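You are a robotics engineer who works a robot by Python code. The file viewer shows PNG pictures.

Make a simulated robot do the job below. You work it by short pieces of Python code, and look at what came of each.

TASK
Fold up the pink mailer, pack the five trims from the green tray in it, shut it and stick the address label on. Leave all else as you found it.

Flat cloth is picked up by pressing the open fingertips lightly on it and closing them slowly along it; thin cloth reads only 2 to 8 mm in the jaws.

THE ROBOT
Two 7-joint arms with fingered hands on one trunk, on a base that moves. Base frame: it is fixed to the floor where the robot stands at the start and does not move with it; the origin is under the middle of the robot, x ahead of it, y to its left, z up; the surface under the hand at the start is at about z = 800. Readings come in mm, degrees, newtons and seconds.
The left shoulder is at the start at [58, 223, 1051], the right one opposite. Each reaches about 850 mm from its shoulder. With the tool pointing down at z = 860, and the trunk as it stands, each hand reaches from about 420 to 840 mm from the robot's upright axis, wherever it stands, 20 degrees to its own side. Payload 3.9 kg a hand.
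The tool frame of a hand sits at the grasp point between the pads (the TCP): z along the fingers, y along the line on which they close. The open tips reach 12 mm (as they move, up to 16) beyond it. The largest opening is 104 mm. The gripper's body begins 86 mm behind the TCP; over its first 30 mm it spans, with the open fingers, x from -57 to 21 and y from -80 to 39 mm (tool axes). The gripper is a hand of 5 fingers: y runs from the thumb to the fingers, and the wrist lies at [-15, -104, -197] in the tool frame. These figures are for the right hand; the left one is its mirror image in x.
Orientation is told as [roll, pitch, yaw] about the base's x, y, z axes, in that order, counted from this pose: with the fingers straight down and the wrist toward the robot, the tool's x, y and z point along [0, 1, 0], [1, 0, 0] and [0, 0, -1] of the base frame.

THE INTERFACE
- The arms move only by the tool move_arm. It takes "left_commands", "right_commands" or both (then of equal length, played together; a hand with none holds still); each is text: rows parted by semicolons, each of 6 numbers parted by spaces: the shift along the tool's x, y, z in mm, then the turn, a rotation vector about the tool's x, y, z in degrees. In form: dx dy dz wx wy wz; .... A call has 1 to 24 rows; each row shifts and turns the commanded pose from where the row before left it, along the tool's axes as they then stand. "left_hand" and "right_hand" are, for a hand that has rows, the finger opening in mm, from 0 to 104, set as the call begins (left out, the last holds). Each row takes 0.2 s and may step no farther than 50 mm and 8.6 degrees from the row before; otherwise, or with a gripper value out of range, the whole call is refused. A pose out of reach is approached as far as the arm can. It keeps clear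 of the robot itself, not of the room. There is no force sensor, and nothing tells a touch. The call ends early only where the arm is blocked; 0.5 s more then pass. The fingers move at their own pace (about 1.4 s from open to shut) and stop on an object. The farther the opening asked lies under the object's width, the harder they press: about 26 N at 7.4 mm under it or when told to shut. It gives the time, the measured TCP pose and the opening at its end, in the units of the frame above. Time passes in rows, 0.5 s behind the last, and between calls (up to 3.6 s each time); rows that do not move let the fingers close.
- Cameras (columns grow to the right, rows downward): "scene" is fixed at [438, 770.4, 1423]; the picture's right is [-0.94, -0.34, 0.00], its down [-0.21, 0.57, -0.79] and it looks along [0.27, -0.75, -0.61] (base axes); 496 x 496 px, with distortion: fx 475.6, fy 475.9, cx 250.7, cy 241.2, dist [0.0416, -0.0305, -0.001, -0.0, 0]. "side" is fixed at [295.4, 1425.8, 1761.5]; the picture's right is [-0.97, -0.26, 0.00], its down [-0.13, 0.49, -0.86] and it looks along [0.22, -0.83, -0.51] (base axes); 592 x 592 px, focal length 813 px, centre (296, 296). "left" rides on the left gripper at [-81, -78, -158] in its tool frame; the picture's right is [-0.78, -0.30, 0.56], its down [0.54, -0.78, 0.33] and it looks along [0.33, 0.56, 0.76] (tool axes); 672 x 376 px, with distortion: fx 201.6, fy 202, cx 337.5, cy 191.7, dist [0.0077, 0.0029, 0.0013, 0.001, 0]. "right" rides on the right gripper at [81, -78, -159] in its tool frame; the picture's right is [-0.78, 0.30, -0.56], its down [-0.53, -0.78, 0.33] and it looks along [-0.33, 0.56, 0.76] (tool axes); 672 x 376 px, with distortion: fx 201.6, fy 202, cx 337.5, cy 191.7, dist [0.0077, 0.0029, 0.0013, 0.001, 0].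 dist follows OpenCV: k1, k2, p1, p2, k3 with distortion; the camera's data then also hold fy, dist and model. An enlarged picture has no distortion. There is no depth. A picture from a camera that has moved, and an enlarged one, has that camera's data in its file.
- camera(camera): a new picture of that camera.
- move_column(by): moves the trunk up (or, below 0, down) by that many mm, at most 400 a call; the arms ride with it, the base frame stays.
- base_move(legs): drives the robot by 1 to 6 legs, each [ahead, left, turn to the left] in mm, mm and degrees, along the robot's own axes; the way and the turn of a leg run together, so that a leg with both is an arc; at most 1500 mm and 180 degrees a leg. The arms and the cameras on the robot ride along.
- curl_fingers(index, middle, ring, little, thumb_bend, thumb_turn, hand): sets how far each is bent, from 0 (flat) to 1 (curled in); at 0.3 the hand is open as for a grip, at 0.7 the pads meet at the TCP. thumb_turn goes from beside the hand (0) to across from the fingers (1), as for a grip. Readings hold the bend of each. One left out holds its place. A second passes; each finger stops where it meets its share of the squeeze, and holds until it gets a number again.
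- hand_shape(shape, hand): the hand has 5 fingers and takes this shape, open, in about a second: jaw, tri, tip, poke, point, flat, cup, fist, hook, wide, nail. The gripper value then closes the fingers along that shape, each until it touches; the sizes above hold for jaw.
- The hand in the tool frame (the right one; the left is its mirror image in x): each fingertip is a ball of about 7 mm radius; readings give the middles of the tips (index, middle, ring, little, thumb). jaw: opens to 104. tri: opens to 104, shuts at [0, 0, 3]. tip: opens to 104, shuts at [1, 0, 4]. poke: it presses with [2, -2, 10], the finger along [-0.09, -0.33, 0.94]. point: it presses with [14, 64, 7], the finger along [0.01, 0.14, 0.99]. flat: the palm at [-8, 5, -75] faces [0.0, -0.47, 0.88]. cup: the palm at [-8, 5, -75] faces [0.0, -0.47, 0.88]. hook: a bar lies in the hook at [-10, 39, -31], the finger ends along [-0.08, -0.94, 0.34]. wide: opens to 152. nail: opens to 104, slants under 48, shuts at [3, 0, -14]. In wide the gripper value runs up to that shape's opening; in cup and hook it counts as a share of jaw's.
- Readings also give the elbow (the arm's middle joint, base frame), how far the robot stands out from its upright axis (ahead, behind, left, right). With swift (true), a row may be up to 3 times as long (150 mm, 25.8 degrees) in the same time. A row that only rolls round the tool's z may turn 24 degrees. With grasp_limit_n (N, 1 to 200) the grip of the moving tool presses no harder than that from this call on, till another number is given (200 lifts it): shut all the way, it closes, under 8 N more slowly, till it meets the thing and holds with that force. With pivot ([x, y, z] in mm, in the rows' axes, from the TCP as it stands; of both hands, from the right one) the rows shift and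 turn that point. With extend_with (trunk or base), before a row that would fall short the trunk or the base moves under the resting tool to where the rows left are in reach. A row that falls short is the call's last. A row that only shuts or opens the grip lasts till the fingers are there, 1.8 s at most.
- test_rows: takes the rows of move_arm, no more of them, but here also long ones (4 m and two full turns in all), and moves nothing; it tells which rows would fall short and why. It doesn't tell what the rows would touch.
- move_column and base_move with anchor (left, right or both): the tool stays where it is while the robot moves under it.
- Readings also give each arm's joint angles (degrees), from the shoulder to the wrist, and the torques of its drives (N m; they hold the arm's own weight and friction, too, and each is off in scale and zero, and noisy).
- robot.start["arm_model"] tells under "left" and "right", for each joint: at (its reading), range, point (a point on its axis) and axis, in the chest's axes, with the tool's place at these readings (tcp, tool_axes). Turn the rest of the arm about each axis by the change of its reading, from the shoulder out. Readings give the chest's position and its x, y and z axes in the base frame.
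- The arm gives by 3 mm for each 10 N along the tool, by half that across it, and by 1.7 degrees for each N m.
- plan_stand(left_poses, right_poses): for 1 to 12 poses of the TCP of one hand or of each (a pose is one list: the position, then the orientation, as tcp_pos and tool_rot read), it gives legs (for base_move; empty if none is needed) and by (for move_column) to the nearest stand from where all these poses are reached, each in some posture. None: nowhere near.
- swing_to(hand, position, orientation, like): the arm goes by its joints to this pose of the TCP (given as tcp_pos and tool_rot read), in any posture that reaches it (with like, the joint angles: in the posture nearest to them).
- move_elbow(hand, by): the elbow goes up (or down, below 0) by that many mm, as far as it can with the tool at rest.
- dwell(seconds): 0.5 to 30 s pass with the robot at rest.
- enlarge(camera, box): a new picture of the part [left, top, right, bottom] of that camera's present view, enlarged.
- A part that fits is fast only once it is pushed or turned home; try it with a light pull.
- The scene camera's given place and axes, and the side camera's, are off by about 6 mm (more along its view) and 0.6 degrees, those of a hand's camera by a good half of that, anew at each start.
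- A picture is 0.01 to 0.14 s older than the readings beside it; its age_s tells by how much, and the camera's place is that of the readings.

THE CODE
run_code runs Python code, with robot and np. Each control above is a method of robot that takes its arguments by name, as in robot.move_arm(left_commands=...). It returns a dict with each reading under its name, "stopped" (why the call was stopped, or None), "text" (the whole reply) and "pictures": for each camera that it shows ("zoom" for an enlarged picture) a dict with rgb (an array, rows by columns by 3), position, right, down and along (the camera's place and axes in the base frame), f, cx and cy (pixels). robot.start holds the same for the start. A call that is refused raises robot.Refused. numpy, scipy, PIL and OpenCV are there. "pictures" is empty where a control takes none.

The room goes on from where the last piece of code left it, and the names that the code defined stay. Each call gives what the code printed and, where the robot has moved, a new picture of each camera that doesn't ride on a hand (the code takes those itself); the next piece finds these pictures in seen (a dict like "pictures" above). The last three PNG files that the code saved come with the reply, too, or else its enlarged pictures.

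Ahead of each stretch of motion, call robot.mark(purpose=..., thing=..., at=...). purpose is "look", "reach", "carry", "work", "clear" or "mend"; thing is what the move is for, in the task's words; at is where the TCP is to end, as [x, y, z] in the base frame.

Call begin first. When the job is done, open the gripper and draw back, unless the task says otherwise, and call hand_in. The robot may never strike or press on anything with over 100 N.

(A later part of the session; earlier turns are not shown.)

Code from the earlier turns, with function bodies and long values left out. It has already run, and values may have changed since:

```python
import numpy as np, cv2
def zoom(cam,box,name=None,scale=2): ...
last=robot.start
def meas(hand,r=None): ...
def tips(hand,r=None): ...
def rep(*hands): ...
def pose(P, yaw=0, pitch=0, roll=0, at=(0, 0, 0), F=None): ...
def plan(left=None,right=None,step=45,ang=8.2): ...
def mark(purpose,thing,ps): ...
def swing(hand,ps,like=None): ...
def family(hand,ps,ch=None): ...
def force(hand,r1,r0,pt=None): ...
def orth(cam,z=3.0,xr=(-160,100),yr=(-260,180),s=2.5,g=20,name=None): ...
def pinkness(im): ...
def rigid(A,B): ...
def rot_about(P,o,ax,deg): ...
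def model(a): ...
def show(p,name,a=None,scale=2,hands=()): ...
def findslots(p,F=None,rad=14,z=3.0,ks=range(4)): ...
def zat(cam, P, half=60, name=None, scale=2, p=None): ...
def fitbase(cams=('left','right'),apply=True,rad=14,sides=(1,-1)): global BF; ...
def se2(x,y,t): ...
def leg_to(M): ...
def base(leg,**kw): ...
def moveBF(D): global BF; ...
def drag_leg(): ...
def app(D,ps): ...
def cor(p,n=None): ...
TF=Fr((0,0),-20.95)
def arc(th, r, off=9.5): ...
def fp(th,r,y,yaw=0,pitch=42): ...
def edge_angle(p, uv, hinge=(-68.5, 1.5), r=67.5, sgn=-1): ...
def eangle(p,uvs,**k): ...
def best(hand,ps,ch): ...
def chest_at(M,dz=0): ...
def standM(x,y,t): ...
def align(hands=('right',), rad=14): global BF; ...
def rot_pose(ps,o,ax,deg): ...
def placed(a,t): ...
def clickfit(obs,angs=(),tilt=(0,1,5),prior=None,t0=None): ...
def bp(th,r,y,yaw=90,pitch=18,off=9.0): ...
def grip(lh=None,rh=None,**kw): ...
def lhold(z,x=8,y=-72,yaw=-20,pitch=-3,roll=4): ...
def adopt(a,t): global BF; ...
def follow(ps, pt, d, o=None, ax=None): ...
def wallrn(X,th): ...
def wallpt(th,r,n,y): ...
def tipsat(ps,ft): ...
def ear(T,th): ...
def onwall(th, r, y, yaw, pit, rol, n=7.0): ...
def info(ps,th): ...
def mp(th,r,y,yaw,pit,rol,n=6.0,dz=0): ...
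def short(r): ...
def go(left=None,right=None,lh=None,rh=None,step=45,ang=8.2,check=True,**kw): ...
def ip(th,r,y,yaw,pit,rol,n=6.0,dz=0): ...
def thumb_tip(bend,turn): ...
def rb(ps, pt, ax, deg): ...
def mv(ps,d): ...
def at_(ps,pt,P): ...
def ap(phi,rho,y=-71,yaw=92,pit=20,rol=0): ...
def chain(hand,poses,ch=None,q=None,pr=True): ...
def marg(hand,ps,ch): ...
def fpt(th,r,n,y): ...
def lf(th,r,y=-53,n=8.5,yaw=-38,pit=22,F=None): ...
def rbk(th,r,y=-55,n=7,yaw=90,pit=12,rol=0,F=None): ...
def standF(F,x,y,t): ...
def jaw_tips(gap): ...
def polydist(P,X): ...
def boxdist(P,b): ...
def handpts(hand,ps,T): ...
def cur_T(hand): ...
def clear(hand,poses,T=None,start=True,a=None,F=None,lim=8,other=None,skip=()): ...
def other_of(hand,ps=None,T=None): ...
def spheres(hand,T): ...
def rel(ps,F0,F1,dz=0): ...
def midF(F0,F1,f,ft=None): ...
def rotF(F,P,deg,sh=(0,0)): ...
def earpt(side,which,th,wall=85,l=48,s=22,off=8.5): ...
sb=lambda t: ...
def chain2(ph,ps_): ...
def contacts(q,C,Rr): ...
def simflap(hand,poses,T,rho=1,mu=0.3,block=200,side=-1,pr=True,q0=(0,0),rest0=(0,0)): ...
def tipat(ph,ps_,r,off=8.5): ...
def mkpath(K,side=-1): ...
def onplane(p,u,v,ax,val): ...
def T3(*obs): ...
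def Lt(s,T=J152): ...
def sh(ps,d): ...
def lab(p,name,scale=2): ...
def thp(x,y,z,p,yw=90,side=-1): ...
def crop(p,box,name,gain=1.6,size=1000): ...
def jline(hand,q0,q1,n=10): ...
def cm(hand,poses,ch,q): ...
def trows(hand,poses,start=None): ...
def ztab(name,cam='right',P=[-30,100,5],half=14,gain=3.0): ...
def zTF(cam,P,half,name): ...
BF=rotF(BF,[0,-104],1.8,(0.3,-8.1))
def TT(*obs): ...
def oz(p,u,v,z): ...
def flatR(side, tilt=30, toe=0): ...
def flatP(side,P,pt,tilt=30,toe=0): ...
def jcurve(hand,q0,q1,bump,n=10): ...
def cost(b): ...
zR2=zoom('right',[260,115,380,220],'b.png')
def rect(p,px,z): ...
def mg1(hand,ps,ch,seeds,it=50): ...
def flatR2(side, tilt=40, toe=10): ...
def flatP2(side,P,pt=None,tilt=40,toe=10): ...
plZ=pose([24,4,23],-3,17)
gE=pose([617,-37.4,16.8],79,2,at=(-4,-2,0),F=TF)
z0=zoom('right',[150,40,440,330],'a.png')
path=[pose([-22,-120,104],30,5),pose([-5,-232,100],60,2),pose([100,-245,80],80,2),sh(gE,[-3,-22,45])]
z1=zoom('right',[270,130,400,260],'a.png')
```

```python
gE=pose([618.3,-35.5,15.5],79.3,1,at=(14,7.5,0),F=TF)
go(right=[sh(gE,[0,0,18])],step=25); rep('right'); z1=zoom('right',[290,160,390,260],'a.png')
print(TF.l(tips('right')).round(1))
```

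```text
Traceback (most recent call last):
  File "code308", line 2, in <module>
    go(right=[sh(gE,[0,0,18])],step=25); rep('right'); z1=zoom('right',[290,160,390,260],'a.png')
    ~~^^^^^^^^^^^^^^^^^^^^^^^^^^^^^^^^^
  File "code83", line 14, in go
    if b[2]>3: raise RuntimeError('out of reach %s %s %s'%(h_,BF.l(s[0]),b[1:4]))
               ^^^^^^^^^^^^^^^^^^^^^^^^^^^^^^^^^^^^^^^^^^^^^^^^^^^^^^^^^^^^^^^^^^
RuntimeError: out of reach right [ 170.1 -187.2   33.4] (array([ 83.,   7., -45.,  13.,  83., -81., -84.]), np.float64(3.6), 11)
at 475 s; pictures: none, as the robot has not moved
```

```python
for rl in (0,-4,4):
    g=pose([618.3,-35.5,15.5],79.3,1,rl,at=(14,7.5,0),F=TF); print(rl,end=' '); chain('right',[g]); print(TF.l(g[0]+jaw_tips(54)@g[1].T).round(1).tolist())
for dz in (-40,-80):
    print(dz,end=' '); chain('right',[gE],ch=chest_at(se2(*last['robot x, y, heading']),dz))
print(last['chest position'],last['chest axes'])
r=trows('right',plan(None,[sh(gE,[0,0,18]),gE],25,8)['right'])
```

```text
0 r tcp [ 170. -187.   15.] wrist [ 172. -296.  211.] elb [-131. -269.  275.] [ 87.   2. -53.   2.  92. -79. -92.] e 27.3 mg 0
[[631.3, -9.6, 11.3], [647.9, -13.6, 12.0], [663.9, -15.7, 16.0], [679.4, -19.4, 30.7], [624.1, -80.2, 11.9]]
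-4 r tcp [ 170. -187.   16.] wrist [ 158. -294.  212.] elb [-142. -331.  232.] [ 79.  13. -54.  26.  91. -75. -80.] e 0.0 mg 24
[[631.6, -9.7, 11.9], [648.1, -13.7, 13.7], [663.8, -15.7, 18.9], [678.2, -19.2, 34.7], [624.3, -80.3, 12.9]]
4 r tcp [ 170. -187.   14.] wrist [ 186. -297.  208.] elb [-132. -278.  267.] [ 85.   4. -57.   2.  95. -82. -88.] e 20.7 mg 0
[[631.0, -9.5, 10.7], [647.5, -13.5, 10.2], [663.8, -15.6, 13.1], [680.2, -19.4, 26.7], [623.9, -80.2, 10.9]]
-40 r tcp [ 170. -187.   15.] wrist [ 172. -296.  211.] elb [-130. -290.  240.] [ 88.   6. -52.   7.  91. -82. -85.] e 0.3 mg 5
-80 r tcp [ 170. -187.   15.] wrist [ 172. -296.  211.] elb [-131. -311.  206.] [ 89.  10. -54.  17.  92. -84. -78.] e 0.0 mg 15
[12.7, 125.3, 1114.1] [[0.9193, -0.3819, -0.0956], [0.3835, 0.9235, -0.0017], [0.0889, -0.0351, 0.9954]]
right hand would fall short: row 2 (row 2: the arm is stretched; short by 6.0 mm and 0.0 degrees; the last pose is in reach with the trunk moved by -150.0 mm; with extend_with the robot looks for a place from which the rows are in reach)
right fingertips at the last pose, as now bent (base frame): [[586.0, -236.0, 810.0], [600.0, -245.0, 810.0], [615.0, -253.0, 814.0], [628.0, -260.0, 826.0], [555.0, -298.0, 810.0]]
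at 475 s; pictures: scene, side
```

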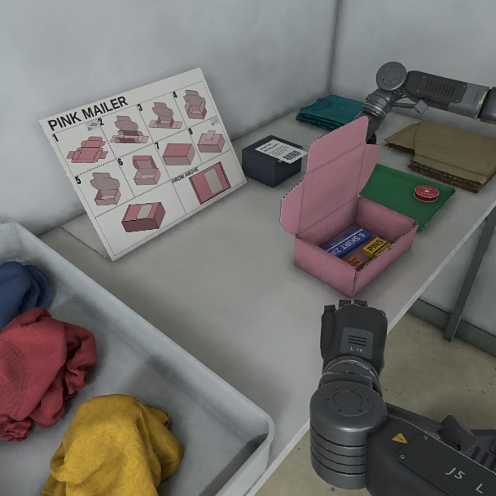

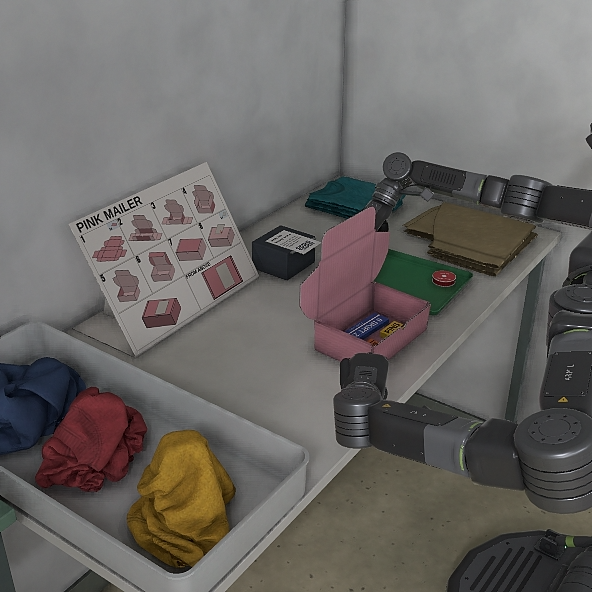

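```python
gE=pose([618.3,-35.5,15.5],79.3,1,-3.5,at=(13,7.5,0),F=TF)
go(right=[sh(gE,[0,0,13])],step=25); rep('right'); z1=zoom('right',[290,160,390,260],'a.png')
print(TF.l(tips('right')).round(1))
```

```text
right t 476.5 box [ 169.8 -188.7   28.4] ypr [82.9  0.9 -3.3] err [ 0.7 -1.5 -0.8] 0.3 gap 52.8 bend [0.49, 0.49, 0.49, 0.49, 0.5, 1.0]
   tips [ 168.2 -153.7   24.5] [ 184.8 -156.6   25.7] [ 202.4 -156.8   30.7] [ 215.7 -158.6   43.3] [ 166.  -223.3   24.2] 
   q [ 80.6  14.3 -58.5  27.2  95.1 -75.6 -77.7] elb [-143.7 -338.8  242.3]
[[631.  -11.9  24.5]
 [647.3 -15.9  25.7]
 [664.9 -17.2  30.7]
 [678.  -19.9  43.3]
 [624.2 -81.2  24.2]]
at 477 s; pictures: scene, side, a.png
```

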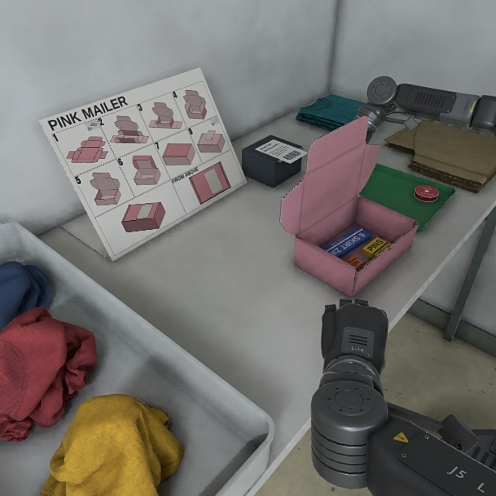

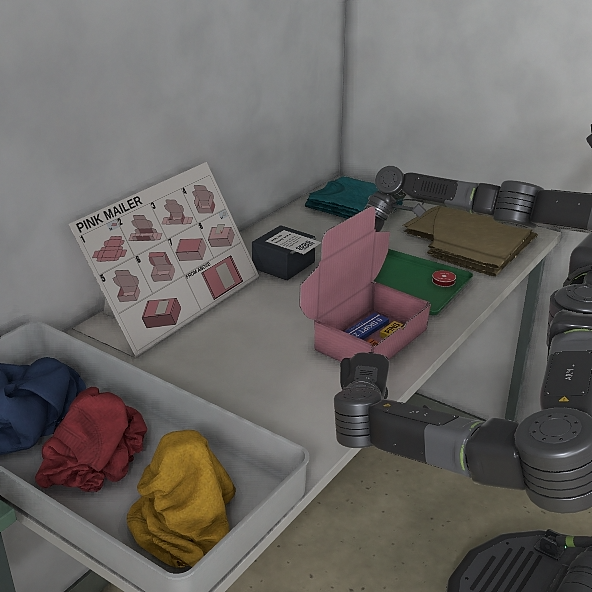

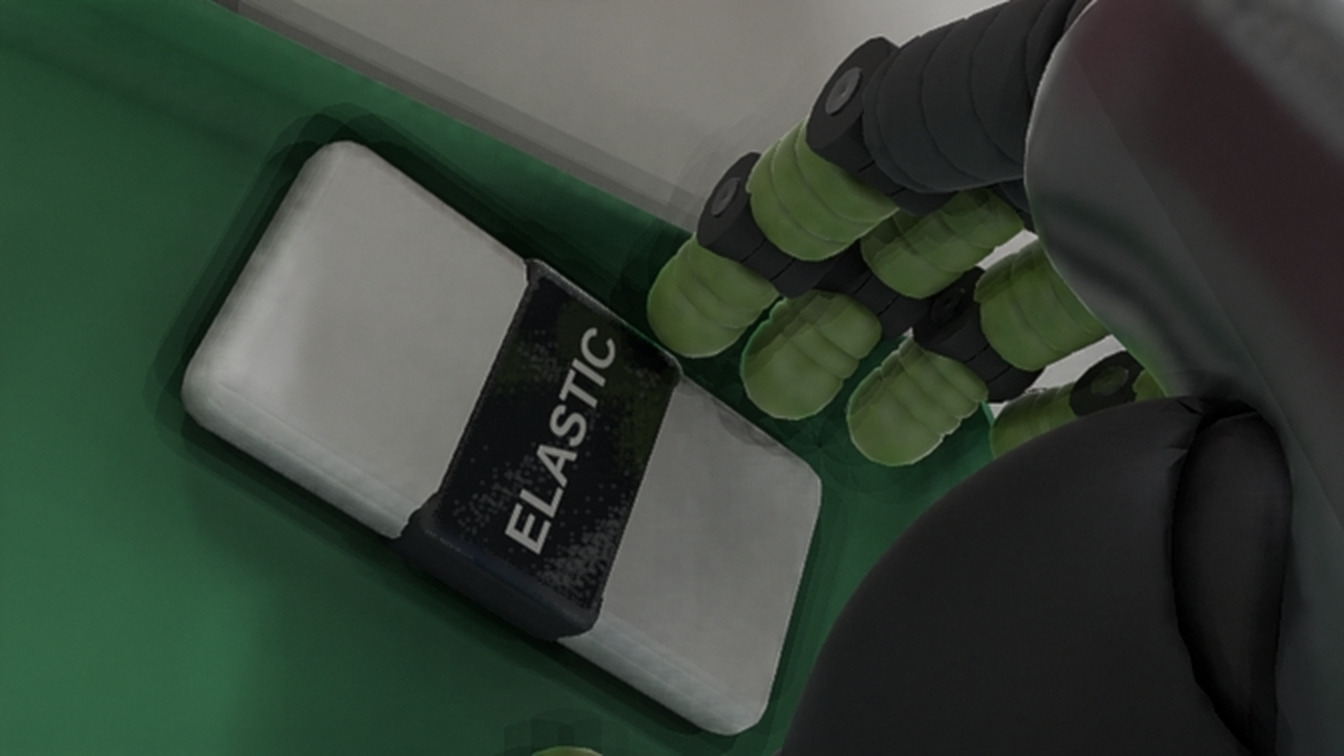

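```python
gE=sh(gE,[0,1.3,-0.5])
go(right=[gE],step=7); rep('right'); z0=zoom('right',[290,160,390,260],'b.png')
grip(rh=0,grasp_limit_n=14); rep('right')
plE=pose([5,-32,27],0,1)
mark('carry','elastic (trim)',plE)
go(right=[sh(gE,[0,-2,16]),pose([145,-215,62],80,1,-2)],step=[8,30]); rep('right')
z1=zoom('right',[270,150,400,280],'a.png')
```

```text
right t 477.3 box [ 169.1 -185.    17.8] ypr [82.9  0.9 -3.4] err [-0.   0.8  2.1] 0.2 gap 52.9 bend [0.49, 0.49, 0.49, 0.49, 0.5, 1.0]
   tips [ 167.6 -150.1   13.9] [ 184.1 -153.    15.1] [ 201.7 -153.1   20.2] [ 215.  -155.    32.8] [ 165.3 -219.6   13.6] 
   q [ 79.9  13.3 -58.2  25.5  94.9 -74.8 -79. ] elb [-137.6 -333.6  234.8]
right t 478.7 box [ 169.4 -185.6   17.7] ypr [82.9  0.8 -3.4] err [0.3 0.2 2. ] 0.3 gap 36.9 bend [0.57, 0.58, 0.6, 0.62, 0.55, 1.0]
   tips [ 166.1 -161.8   13.1] [ 183.7 -164.9   15.7] [ 199.3 -168.8   19. ] [ 212.7 -169.6   32.6] [ 166.1 -215.9   14.7] 
   q [ 80.   13.4 -58.2  25.5  94.8 -74.8 -79. ] elb [-137.6 -333.6  234.8]
right t 480.2 box [ 144.8 -215.1   58.7] ypr [80.3  0.9 -2. ] err [-0.2 -0.1 -3.3] 0.3 gap 35.5 bend [0.57, 0.58, 0.6, 0.62, 0.55, 1.0]
   tips [ 142.5 -191.1   54.3] [ 159.3 -194.1   55.4] [ 176.1 -199.2   59.7] [ 189.  -202.9   72.6] [ 139.5 -243.7   55.9] 
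   q [ 79.   25.6 -60.5  46.8  97.1 -76.1 -65.3] elb [-162.6 -400.8  237. ]
at 480 s; pictures: scene, side, b.png, a.png
```

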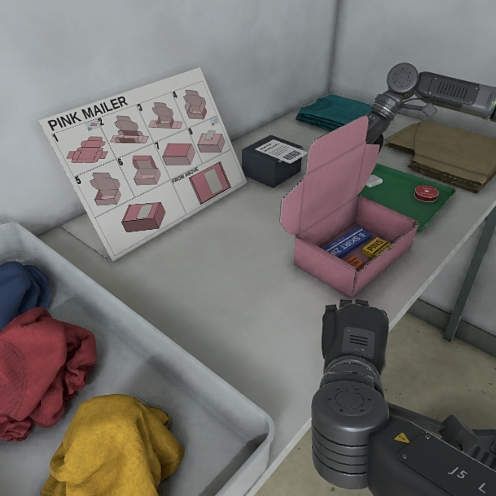

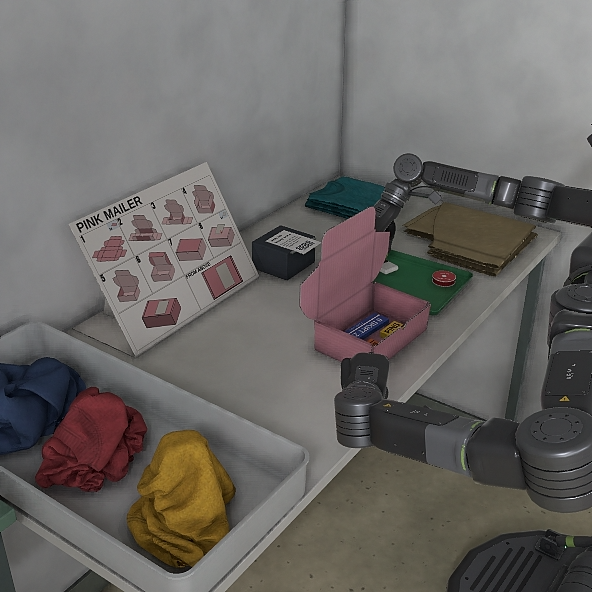

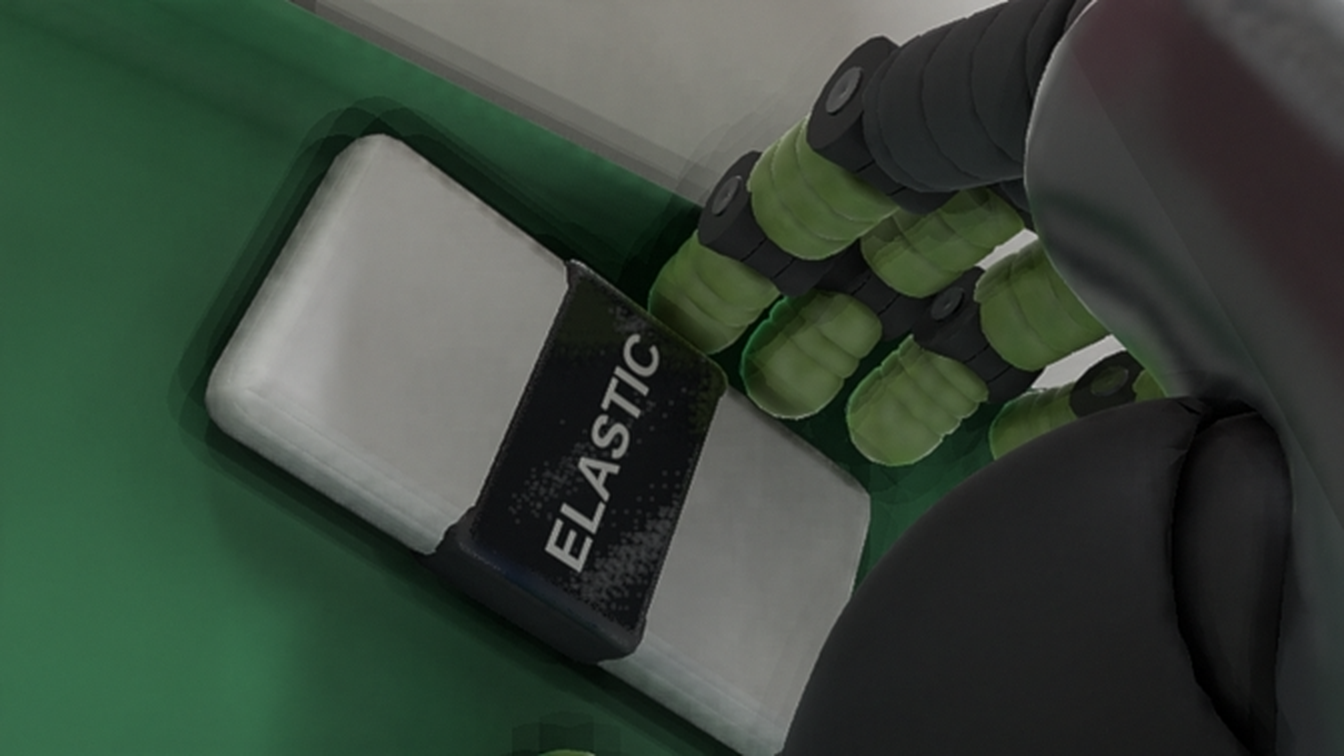

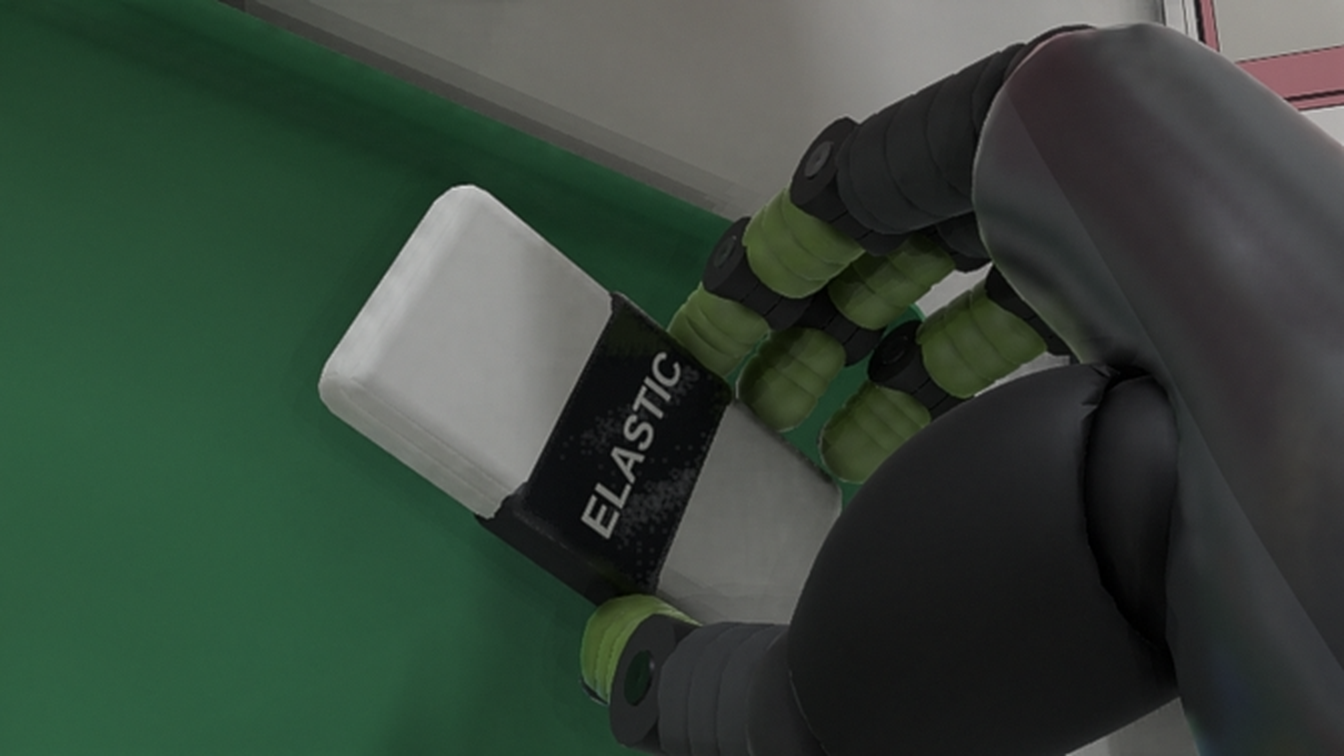

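```python
zS=zat('scene',[100,-220,45],60,'c.png'); zD=zat('side',[100,-220,45],60,'b.png')
```

```text
at 480 s; pictures: c.png, b.png
```

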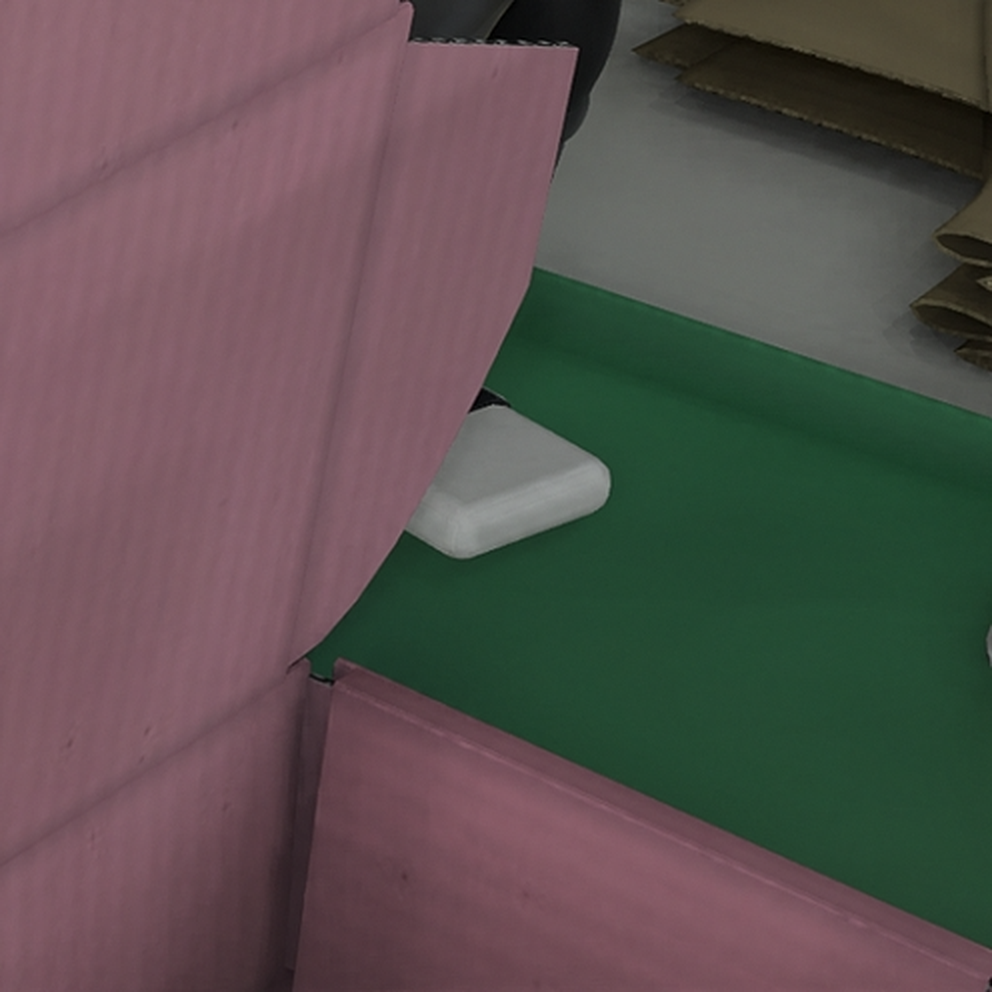

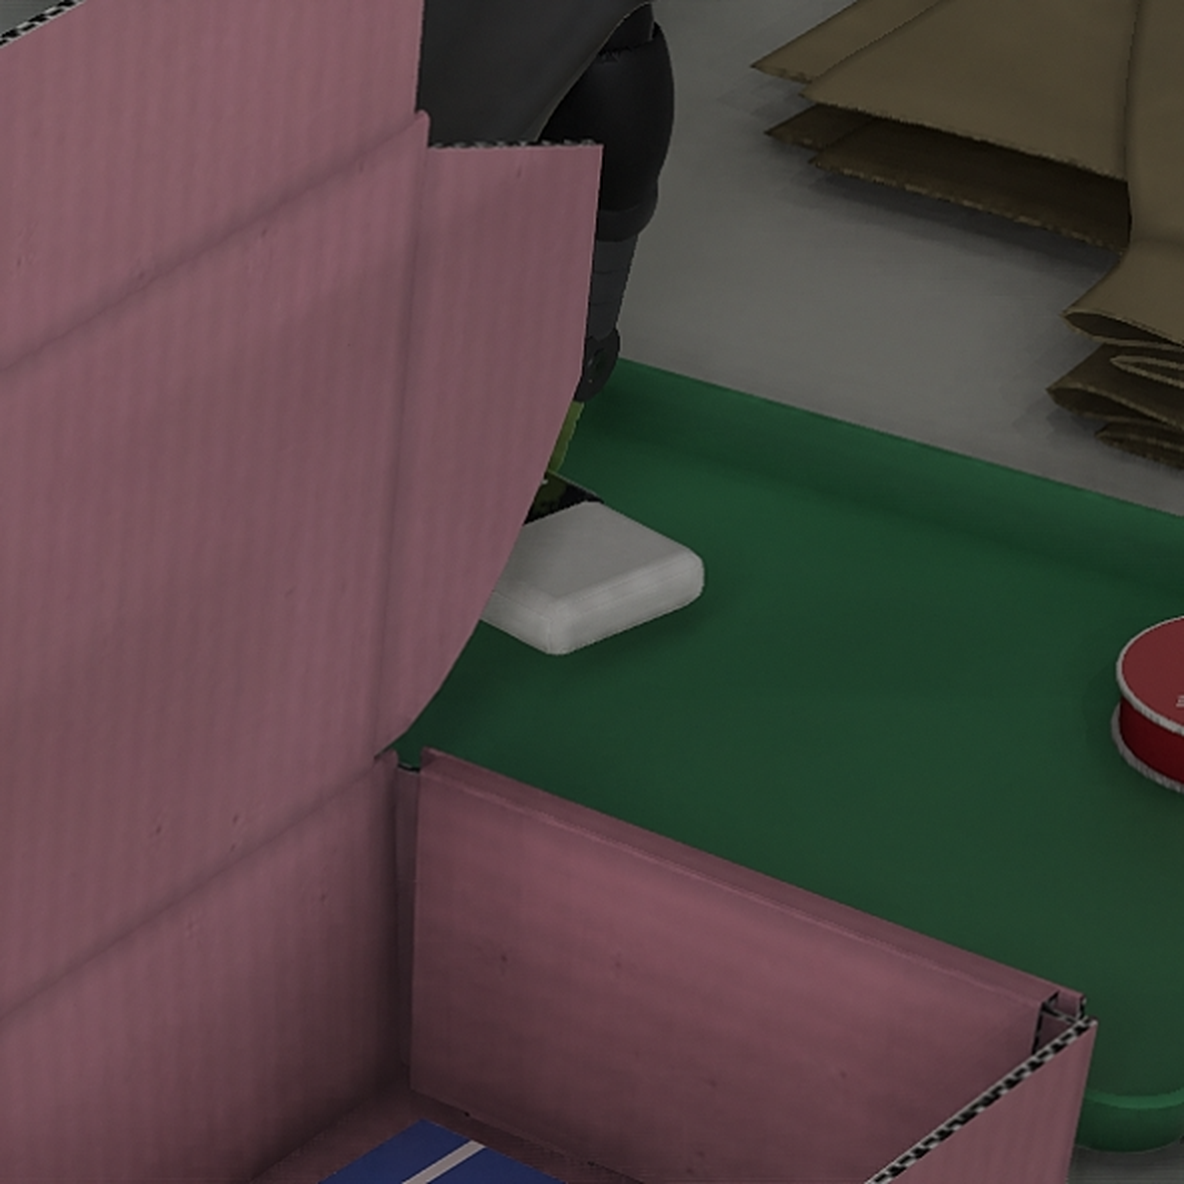

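```python
X,e=T3((z1,462,200),(zS,462,512)); m=meas('right'); print(X.round(1),e,((BF.w(X)-m[0])@m[1]).round(1))
X,e=T3((z1,335,378),(zS,598,465)); print(X.round(1),e,((BF.w(X)-m[0])@m[1]).round(1))
plE=pose([8,-36,30],92,1,-5)
path=[pose([20,-238,104],82,1,-3),pose([-14,-150,110],88,1,-4),pose([-8,-55,108],91,1,-4),pose([5,-37,85],92,1,-5),pose([8,-36,48],92,1,-5)]
clear('right',path+[plE],T=[38]*5+[50],lim=20,skip=('table','base')); 
mark('carry','elastic (trim)',plE)
ok=go(right=path,step=[42,45,45,30,25]); rep('right')
z1=zoom('right',[190,90,460,330],'a.png'); zS=zat('scene',[0,0,40],120,'c.png')
```

```text
[  92.9 -189.2   59. ] [0.5, 0.5] [55.5 16.7 -2. ]
[  83.4 -222.7   59.4] [0.3, 0.3] [ 59.2 -17.9  -3. ]
  r 0 [  20. -238.  104.] {'dR': (12, 'middle')}
  r 1 [ -14. -150.  110.] {'dR': (12, 'little')}
  r 2 [ -8. -55. 108.] {}
  r 3 [  5. -37.  85.] {'lid': (10, 'palm'), 'T': (14, 'palm'), 'dR': (16, 'palm')}
  r 4 [  8. -36.  48.] {'lid': (8, 'palm'), 'T': (18, 'palm'), 'dR': (16, 'palm'), 'B': (17, 'little')}
  r 5 [  8. -36.  30.] {'B': (16, 'little'), 'lid': (9, 'palm'), 'dR': (16, 'palm'), 'iR': (15, 'thumb'), 'eBR': (19, 'thumb')}
right t 483.5 box [  8.3 -37.6  46.5] ypr [92.2  1.  -5.1] err [ 0.3 -1.6 -1.5] 0.2 gap 34.5 bend [0.58, 0.58, 0.6, 0.62, 0.55, 1.0]
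   tips [  1.4 -14.5  41.8] [ 18.4 -14.   43.9] [ 34.6 -15.9  49.2] [ 48.2 -16.6  62.6] [  9.8 -66.3  43.2] 
   q [ 71.5  23.3 -66.5  85.1  85.4 -66.9 -38.8] elb [-167.7 -388.9  195.6]
at 484 s; pictures: scene, side, a.png, c.png
```

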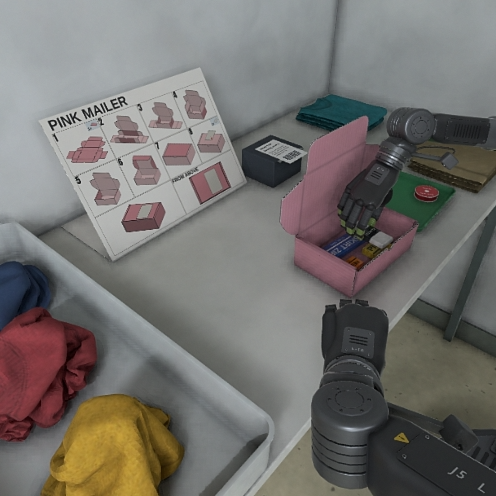

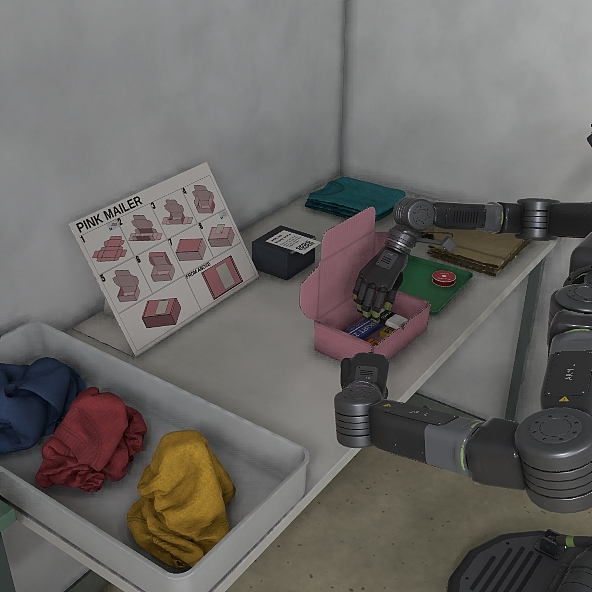

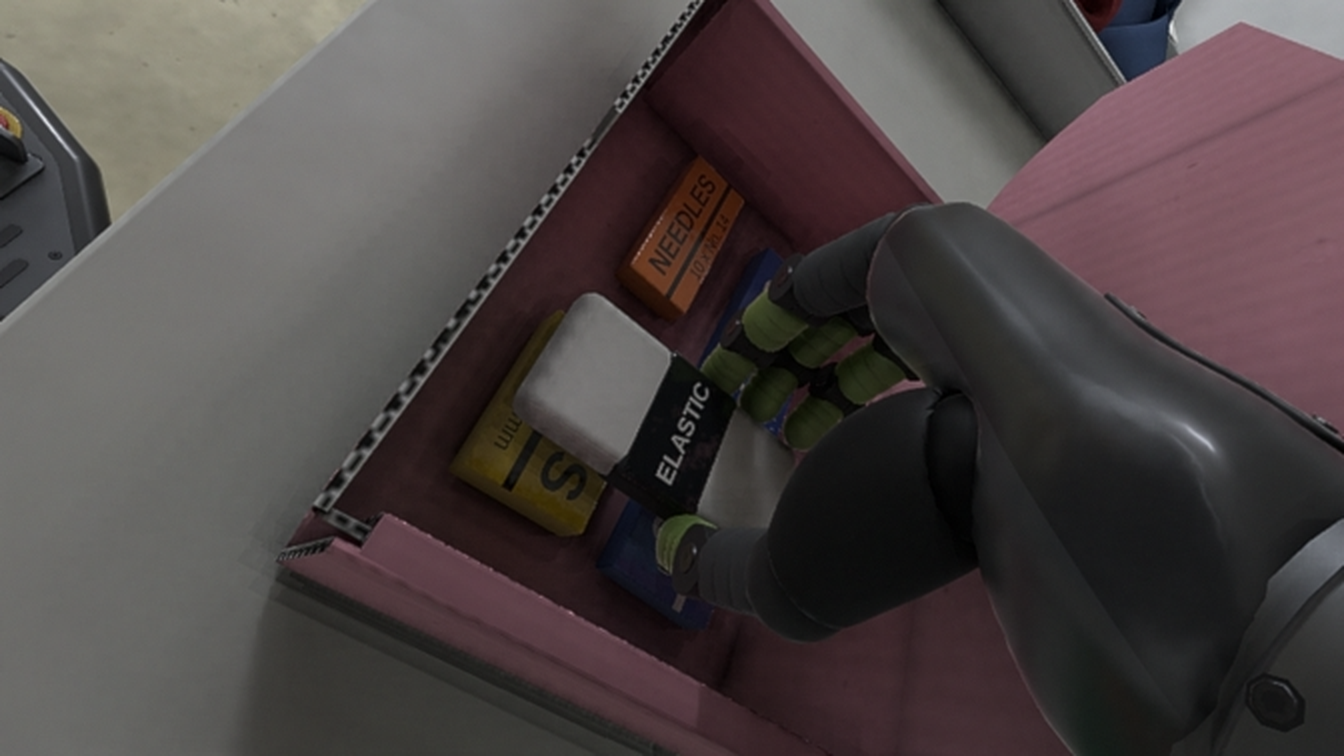

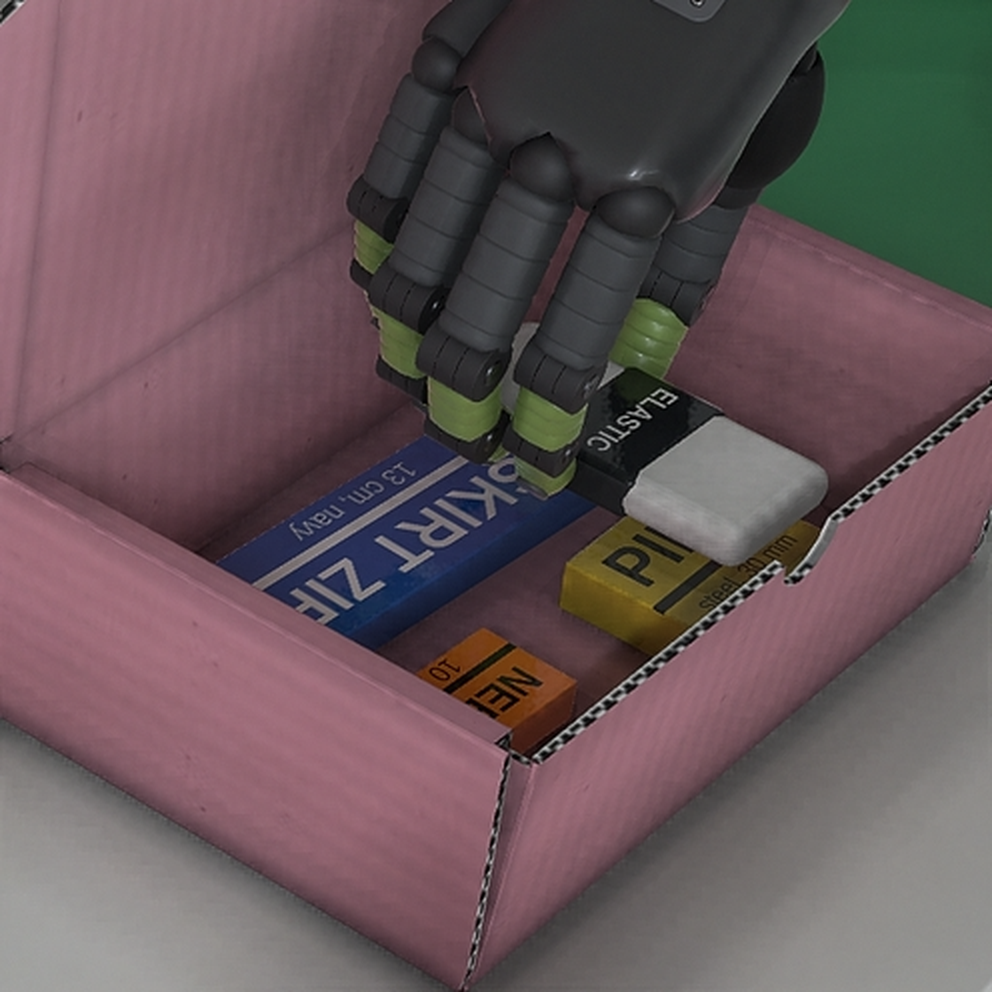

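```python
plE=pose([16,-36,30],91,1,-6)
go(right=[plE],step=11); rep('right')
grip(rh=52)
gT=pose([461.7,-163.8,17],35,1,at=(-3,-3,0),F=TF)
path=[pose([14,-36,52],90,1,-6),pose([2,-45,102],88,1,-4)]
mark('clear','elastic (trim)',path[1])
go(right=path,step=[14,45]); z0=zoom('right',[150,70,440,330],'b.png'); zS=zat('scene',[0,0,40],120,'c.png')
path=[pose([-14,-150,104],72,1,-2),pose([-5,-270,85],50,1),sh(gT,[0,3,28])]
clear('right',path,T=78,lim=20,skip=('table','base'))
mark('reach','bias tape (trim)',gT)
go(right=path,rh=78,step=48); rep('right')
z1=zoom('right',[250,150,400,300],'a.png')
```

```text
right t 484.2 box [ 15.  -38.   29.1] ypr [91.2  0.9 -5.9] err [-1.  -2.  -0.9] 0.2 gap 34.0 bend [0.58, 0.58, 0.6, 0.62, 0.55, 1.0]
   tips [  8.5 -14.9  24.3] [ 25.5 -14.7  26.6] [ 41.7 -16.8  32.1] [ 55.1 -17.7  45.8] [ 16.  -66.8  25.9] 
   q [ 70.1  22.8 -67.   83.4  83.8 -65.  -39.8] elb [-170.1 -385.2  188.7]
  r 0 [ -14. -150.  104.] {'lid': (13, 'palm'), 'T': (15, 'palm'), 'dR': (16, 'palm')}
  r 1 [  -5. -270.   85.] {'dR': (16, 'little')}
  r 2 [  10. -309.   45.] {'tray': (14, 'thumb')}
right t 489.4 box [  10.3 -309.3   44.5] ypr [38.9  1.2  0.2] err [ 0.6 -0.2 -0.6] 0.3 gap 78.4 bend [0.4, 0.4, 0.4, 0.4, 0.4, 0.99]
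   tips [  41.  -275.6   41.7] [  53.6 -289.    41.3] [  64.3 -301.3   45.4] [  73.5 -312.    59.3] [ -26.6 -338.6   40.3] 
   q [ 60.1  63.6 -58.3 105.5  75.4 -55.1   0.6] elb [-308.  -568.5  228.4]
at 489 s; pictures: scene, side, b.png, c.png, a.png
```

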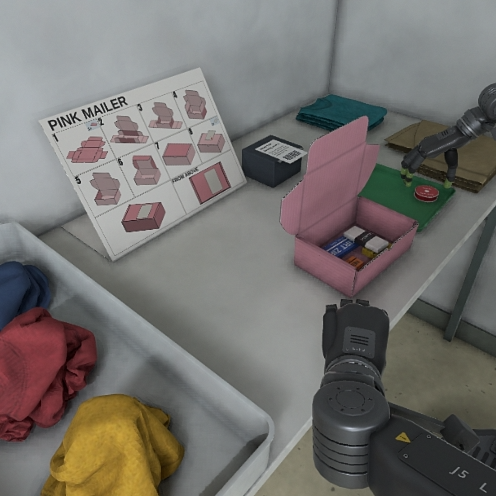

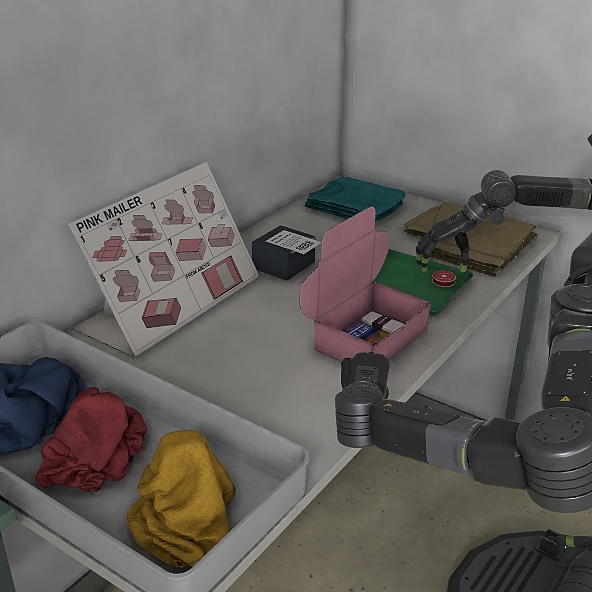

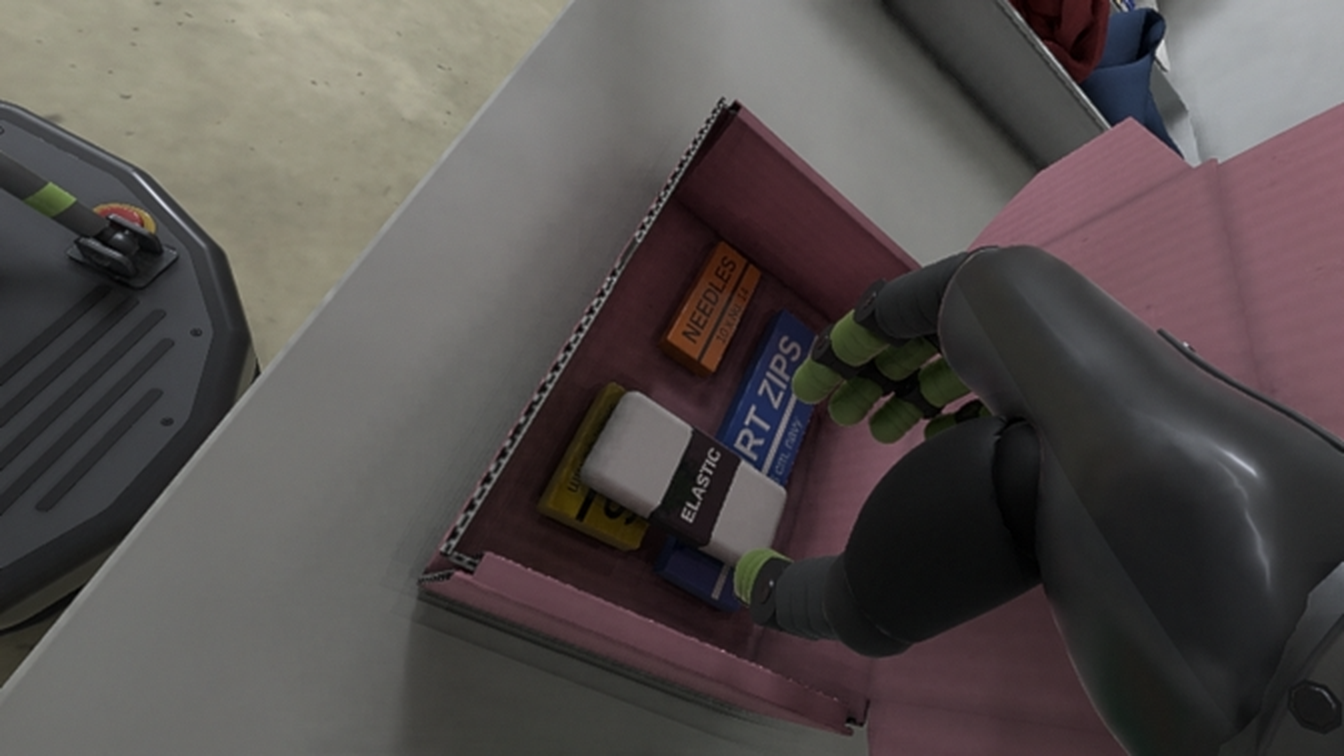

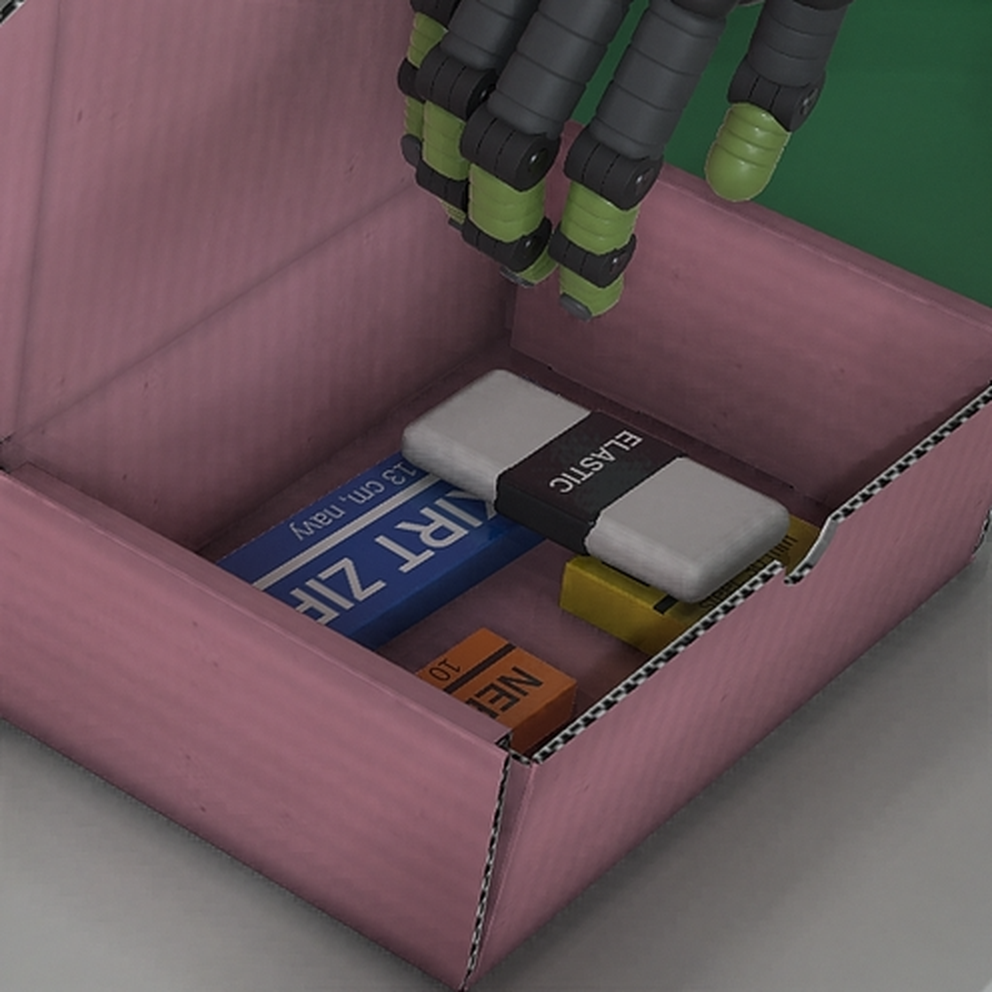

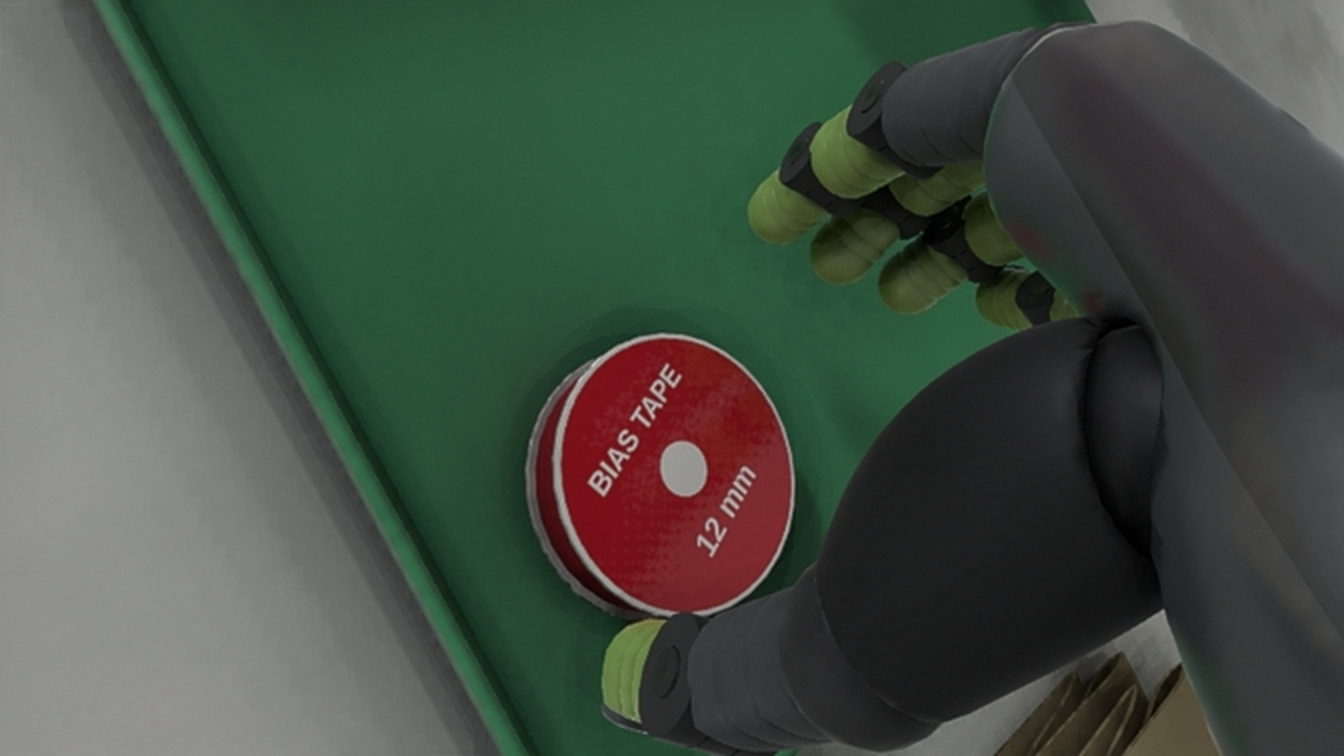

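```python
c=oz(z1,683,468,19); print(c, 'front rim',oz(z1,440,620,14),oz(z1,500,720,14))
gT=pose([c[0],c[1],17],35,1,at=(-2.5,-3,0),F=TF)
go(right=[gT],step=14); rep('right')
grip(rh=0,grasp_limit_n=12); rep('right')
plT=pose([4,44,27.5],0,2)
mark('carry','bias tape (trim)',plT)
go(right=[sh(gT,[0,0,18]),pose([5,-275,70],32,1)],step=[10,35]); rep('right')
z1=zoom('right',[270,170,400,300],'a.png'); zS=zat('scene',[5,-275,65],60,'c.png')
path=[pose([-10,-175,106],16,1),pose([-6,-20,108],3,2),pose([0,38,92],0,2),pose([3,44,48],0,2)]
clear('right',path+[plT],T=[52]*4+[66],lim=20,skip=('table','base'))
```

```text
[ 461.9 -164.5   19. ] front rim [ 408.8 -163.5   14. ] [ 410.2 -183.1   14. ]
right t 490.4 box [  11.5 -313.3   17.3] ypr [38.9  1.2  0.2] err [ 1.2 -0.1  0.2] 0.3 gap 78.4 bend [0.4, 0.4, 0.4, 0.4, 0.4, 0.99]
   tips [  42.2 -279.6   14.5] [  54.8 -292.9   14.1] [  65.4 -305.3   18.2] [  74.7 -316.    32.1] [ -25.4 -342.6   13.1] 
   q [ 57.1  63.4 -59.1 103.8  74.3 -51.5  -1.1] elb [-315.8 -567.8  220.1]
right t 492.2 box [  11.  -312.9   17.4] ypr [38.9  1.1  0.2] err [0.7 0.2 0.3] 0.3 gap 48.0 bend [0.53, 0.53, 0.57, 0.57, 0.51, 1.0]
   tips [  29.3 -289.9   13.9] [  40.2 -303.    13.2] [  46.4 -318.5   17.6] [  57.  -329.7   30.2] [ -16.7 -335.5   14.1] 
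   q [ 57.1  63.3 -59.1 103.9  74.2 -51.7  -0.9] elb [-315.8 -567.8  220.1]
right t 493.5 box [   5.7 -275.1   69.2] ypr [32.2  1.2  0.3] err [ 0.7 -0.1 -0.8] 0.4 gap 45.4 bend [0.53, 0.53, 0.59, 0.59, 0.52, 1.0]
   tips [  26.6 -254.3   65.7] [  35.6 -268.5   66.1] [  39.2 -285.7   70. ] [  48.  -297.7   81.8] [ -24.  -293.5   66.3] 
   q [ 63.9  60.8 -59.5 112.   65.8 -60.9  18.5] elb [-293.6 -557.5  231. ]
  r 0 [ -10. -175.  106.] {'dR': (16, 'middle')}
  r 1 [ -6. -20. 108.] {'dR': (12, 'middle'), 'lid': (11, 'middle')}
  r 2 [-0. 38. 92.] {'lid': (6, 'middle')}
  r 3 [ 3. 44. 48.] {'lid': (4, 'middle'), 'B': (13, 'middle')}
  r 4 [ 4. 44. 28.] {'B': (4, 'middle'), 'lid': (3, 'middle')}
at 494 s; pictures: scene, side, a.png, c.png
```

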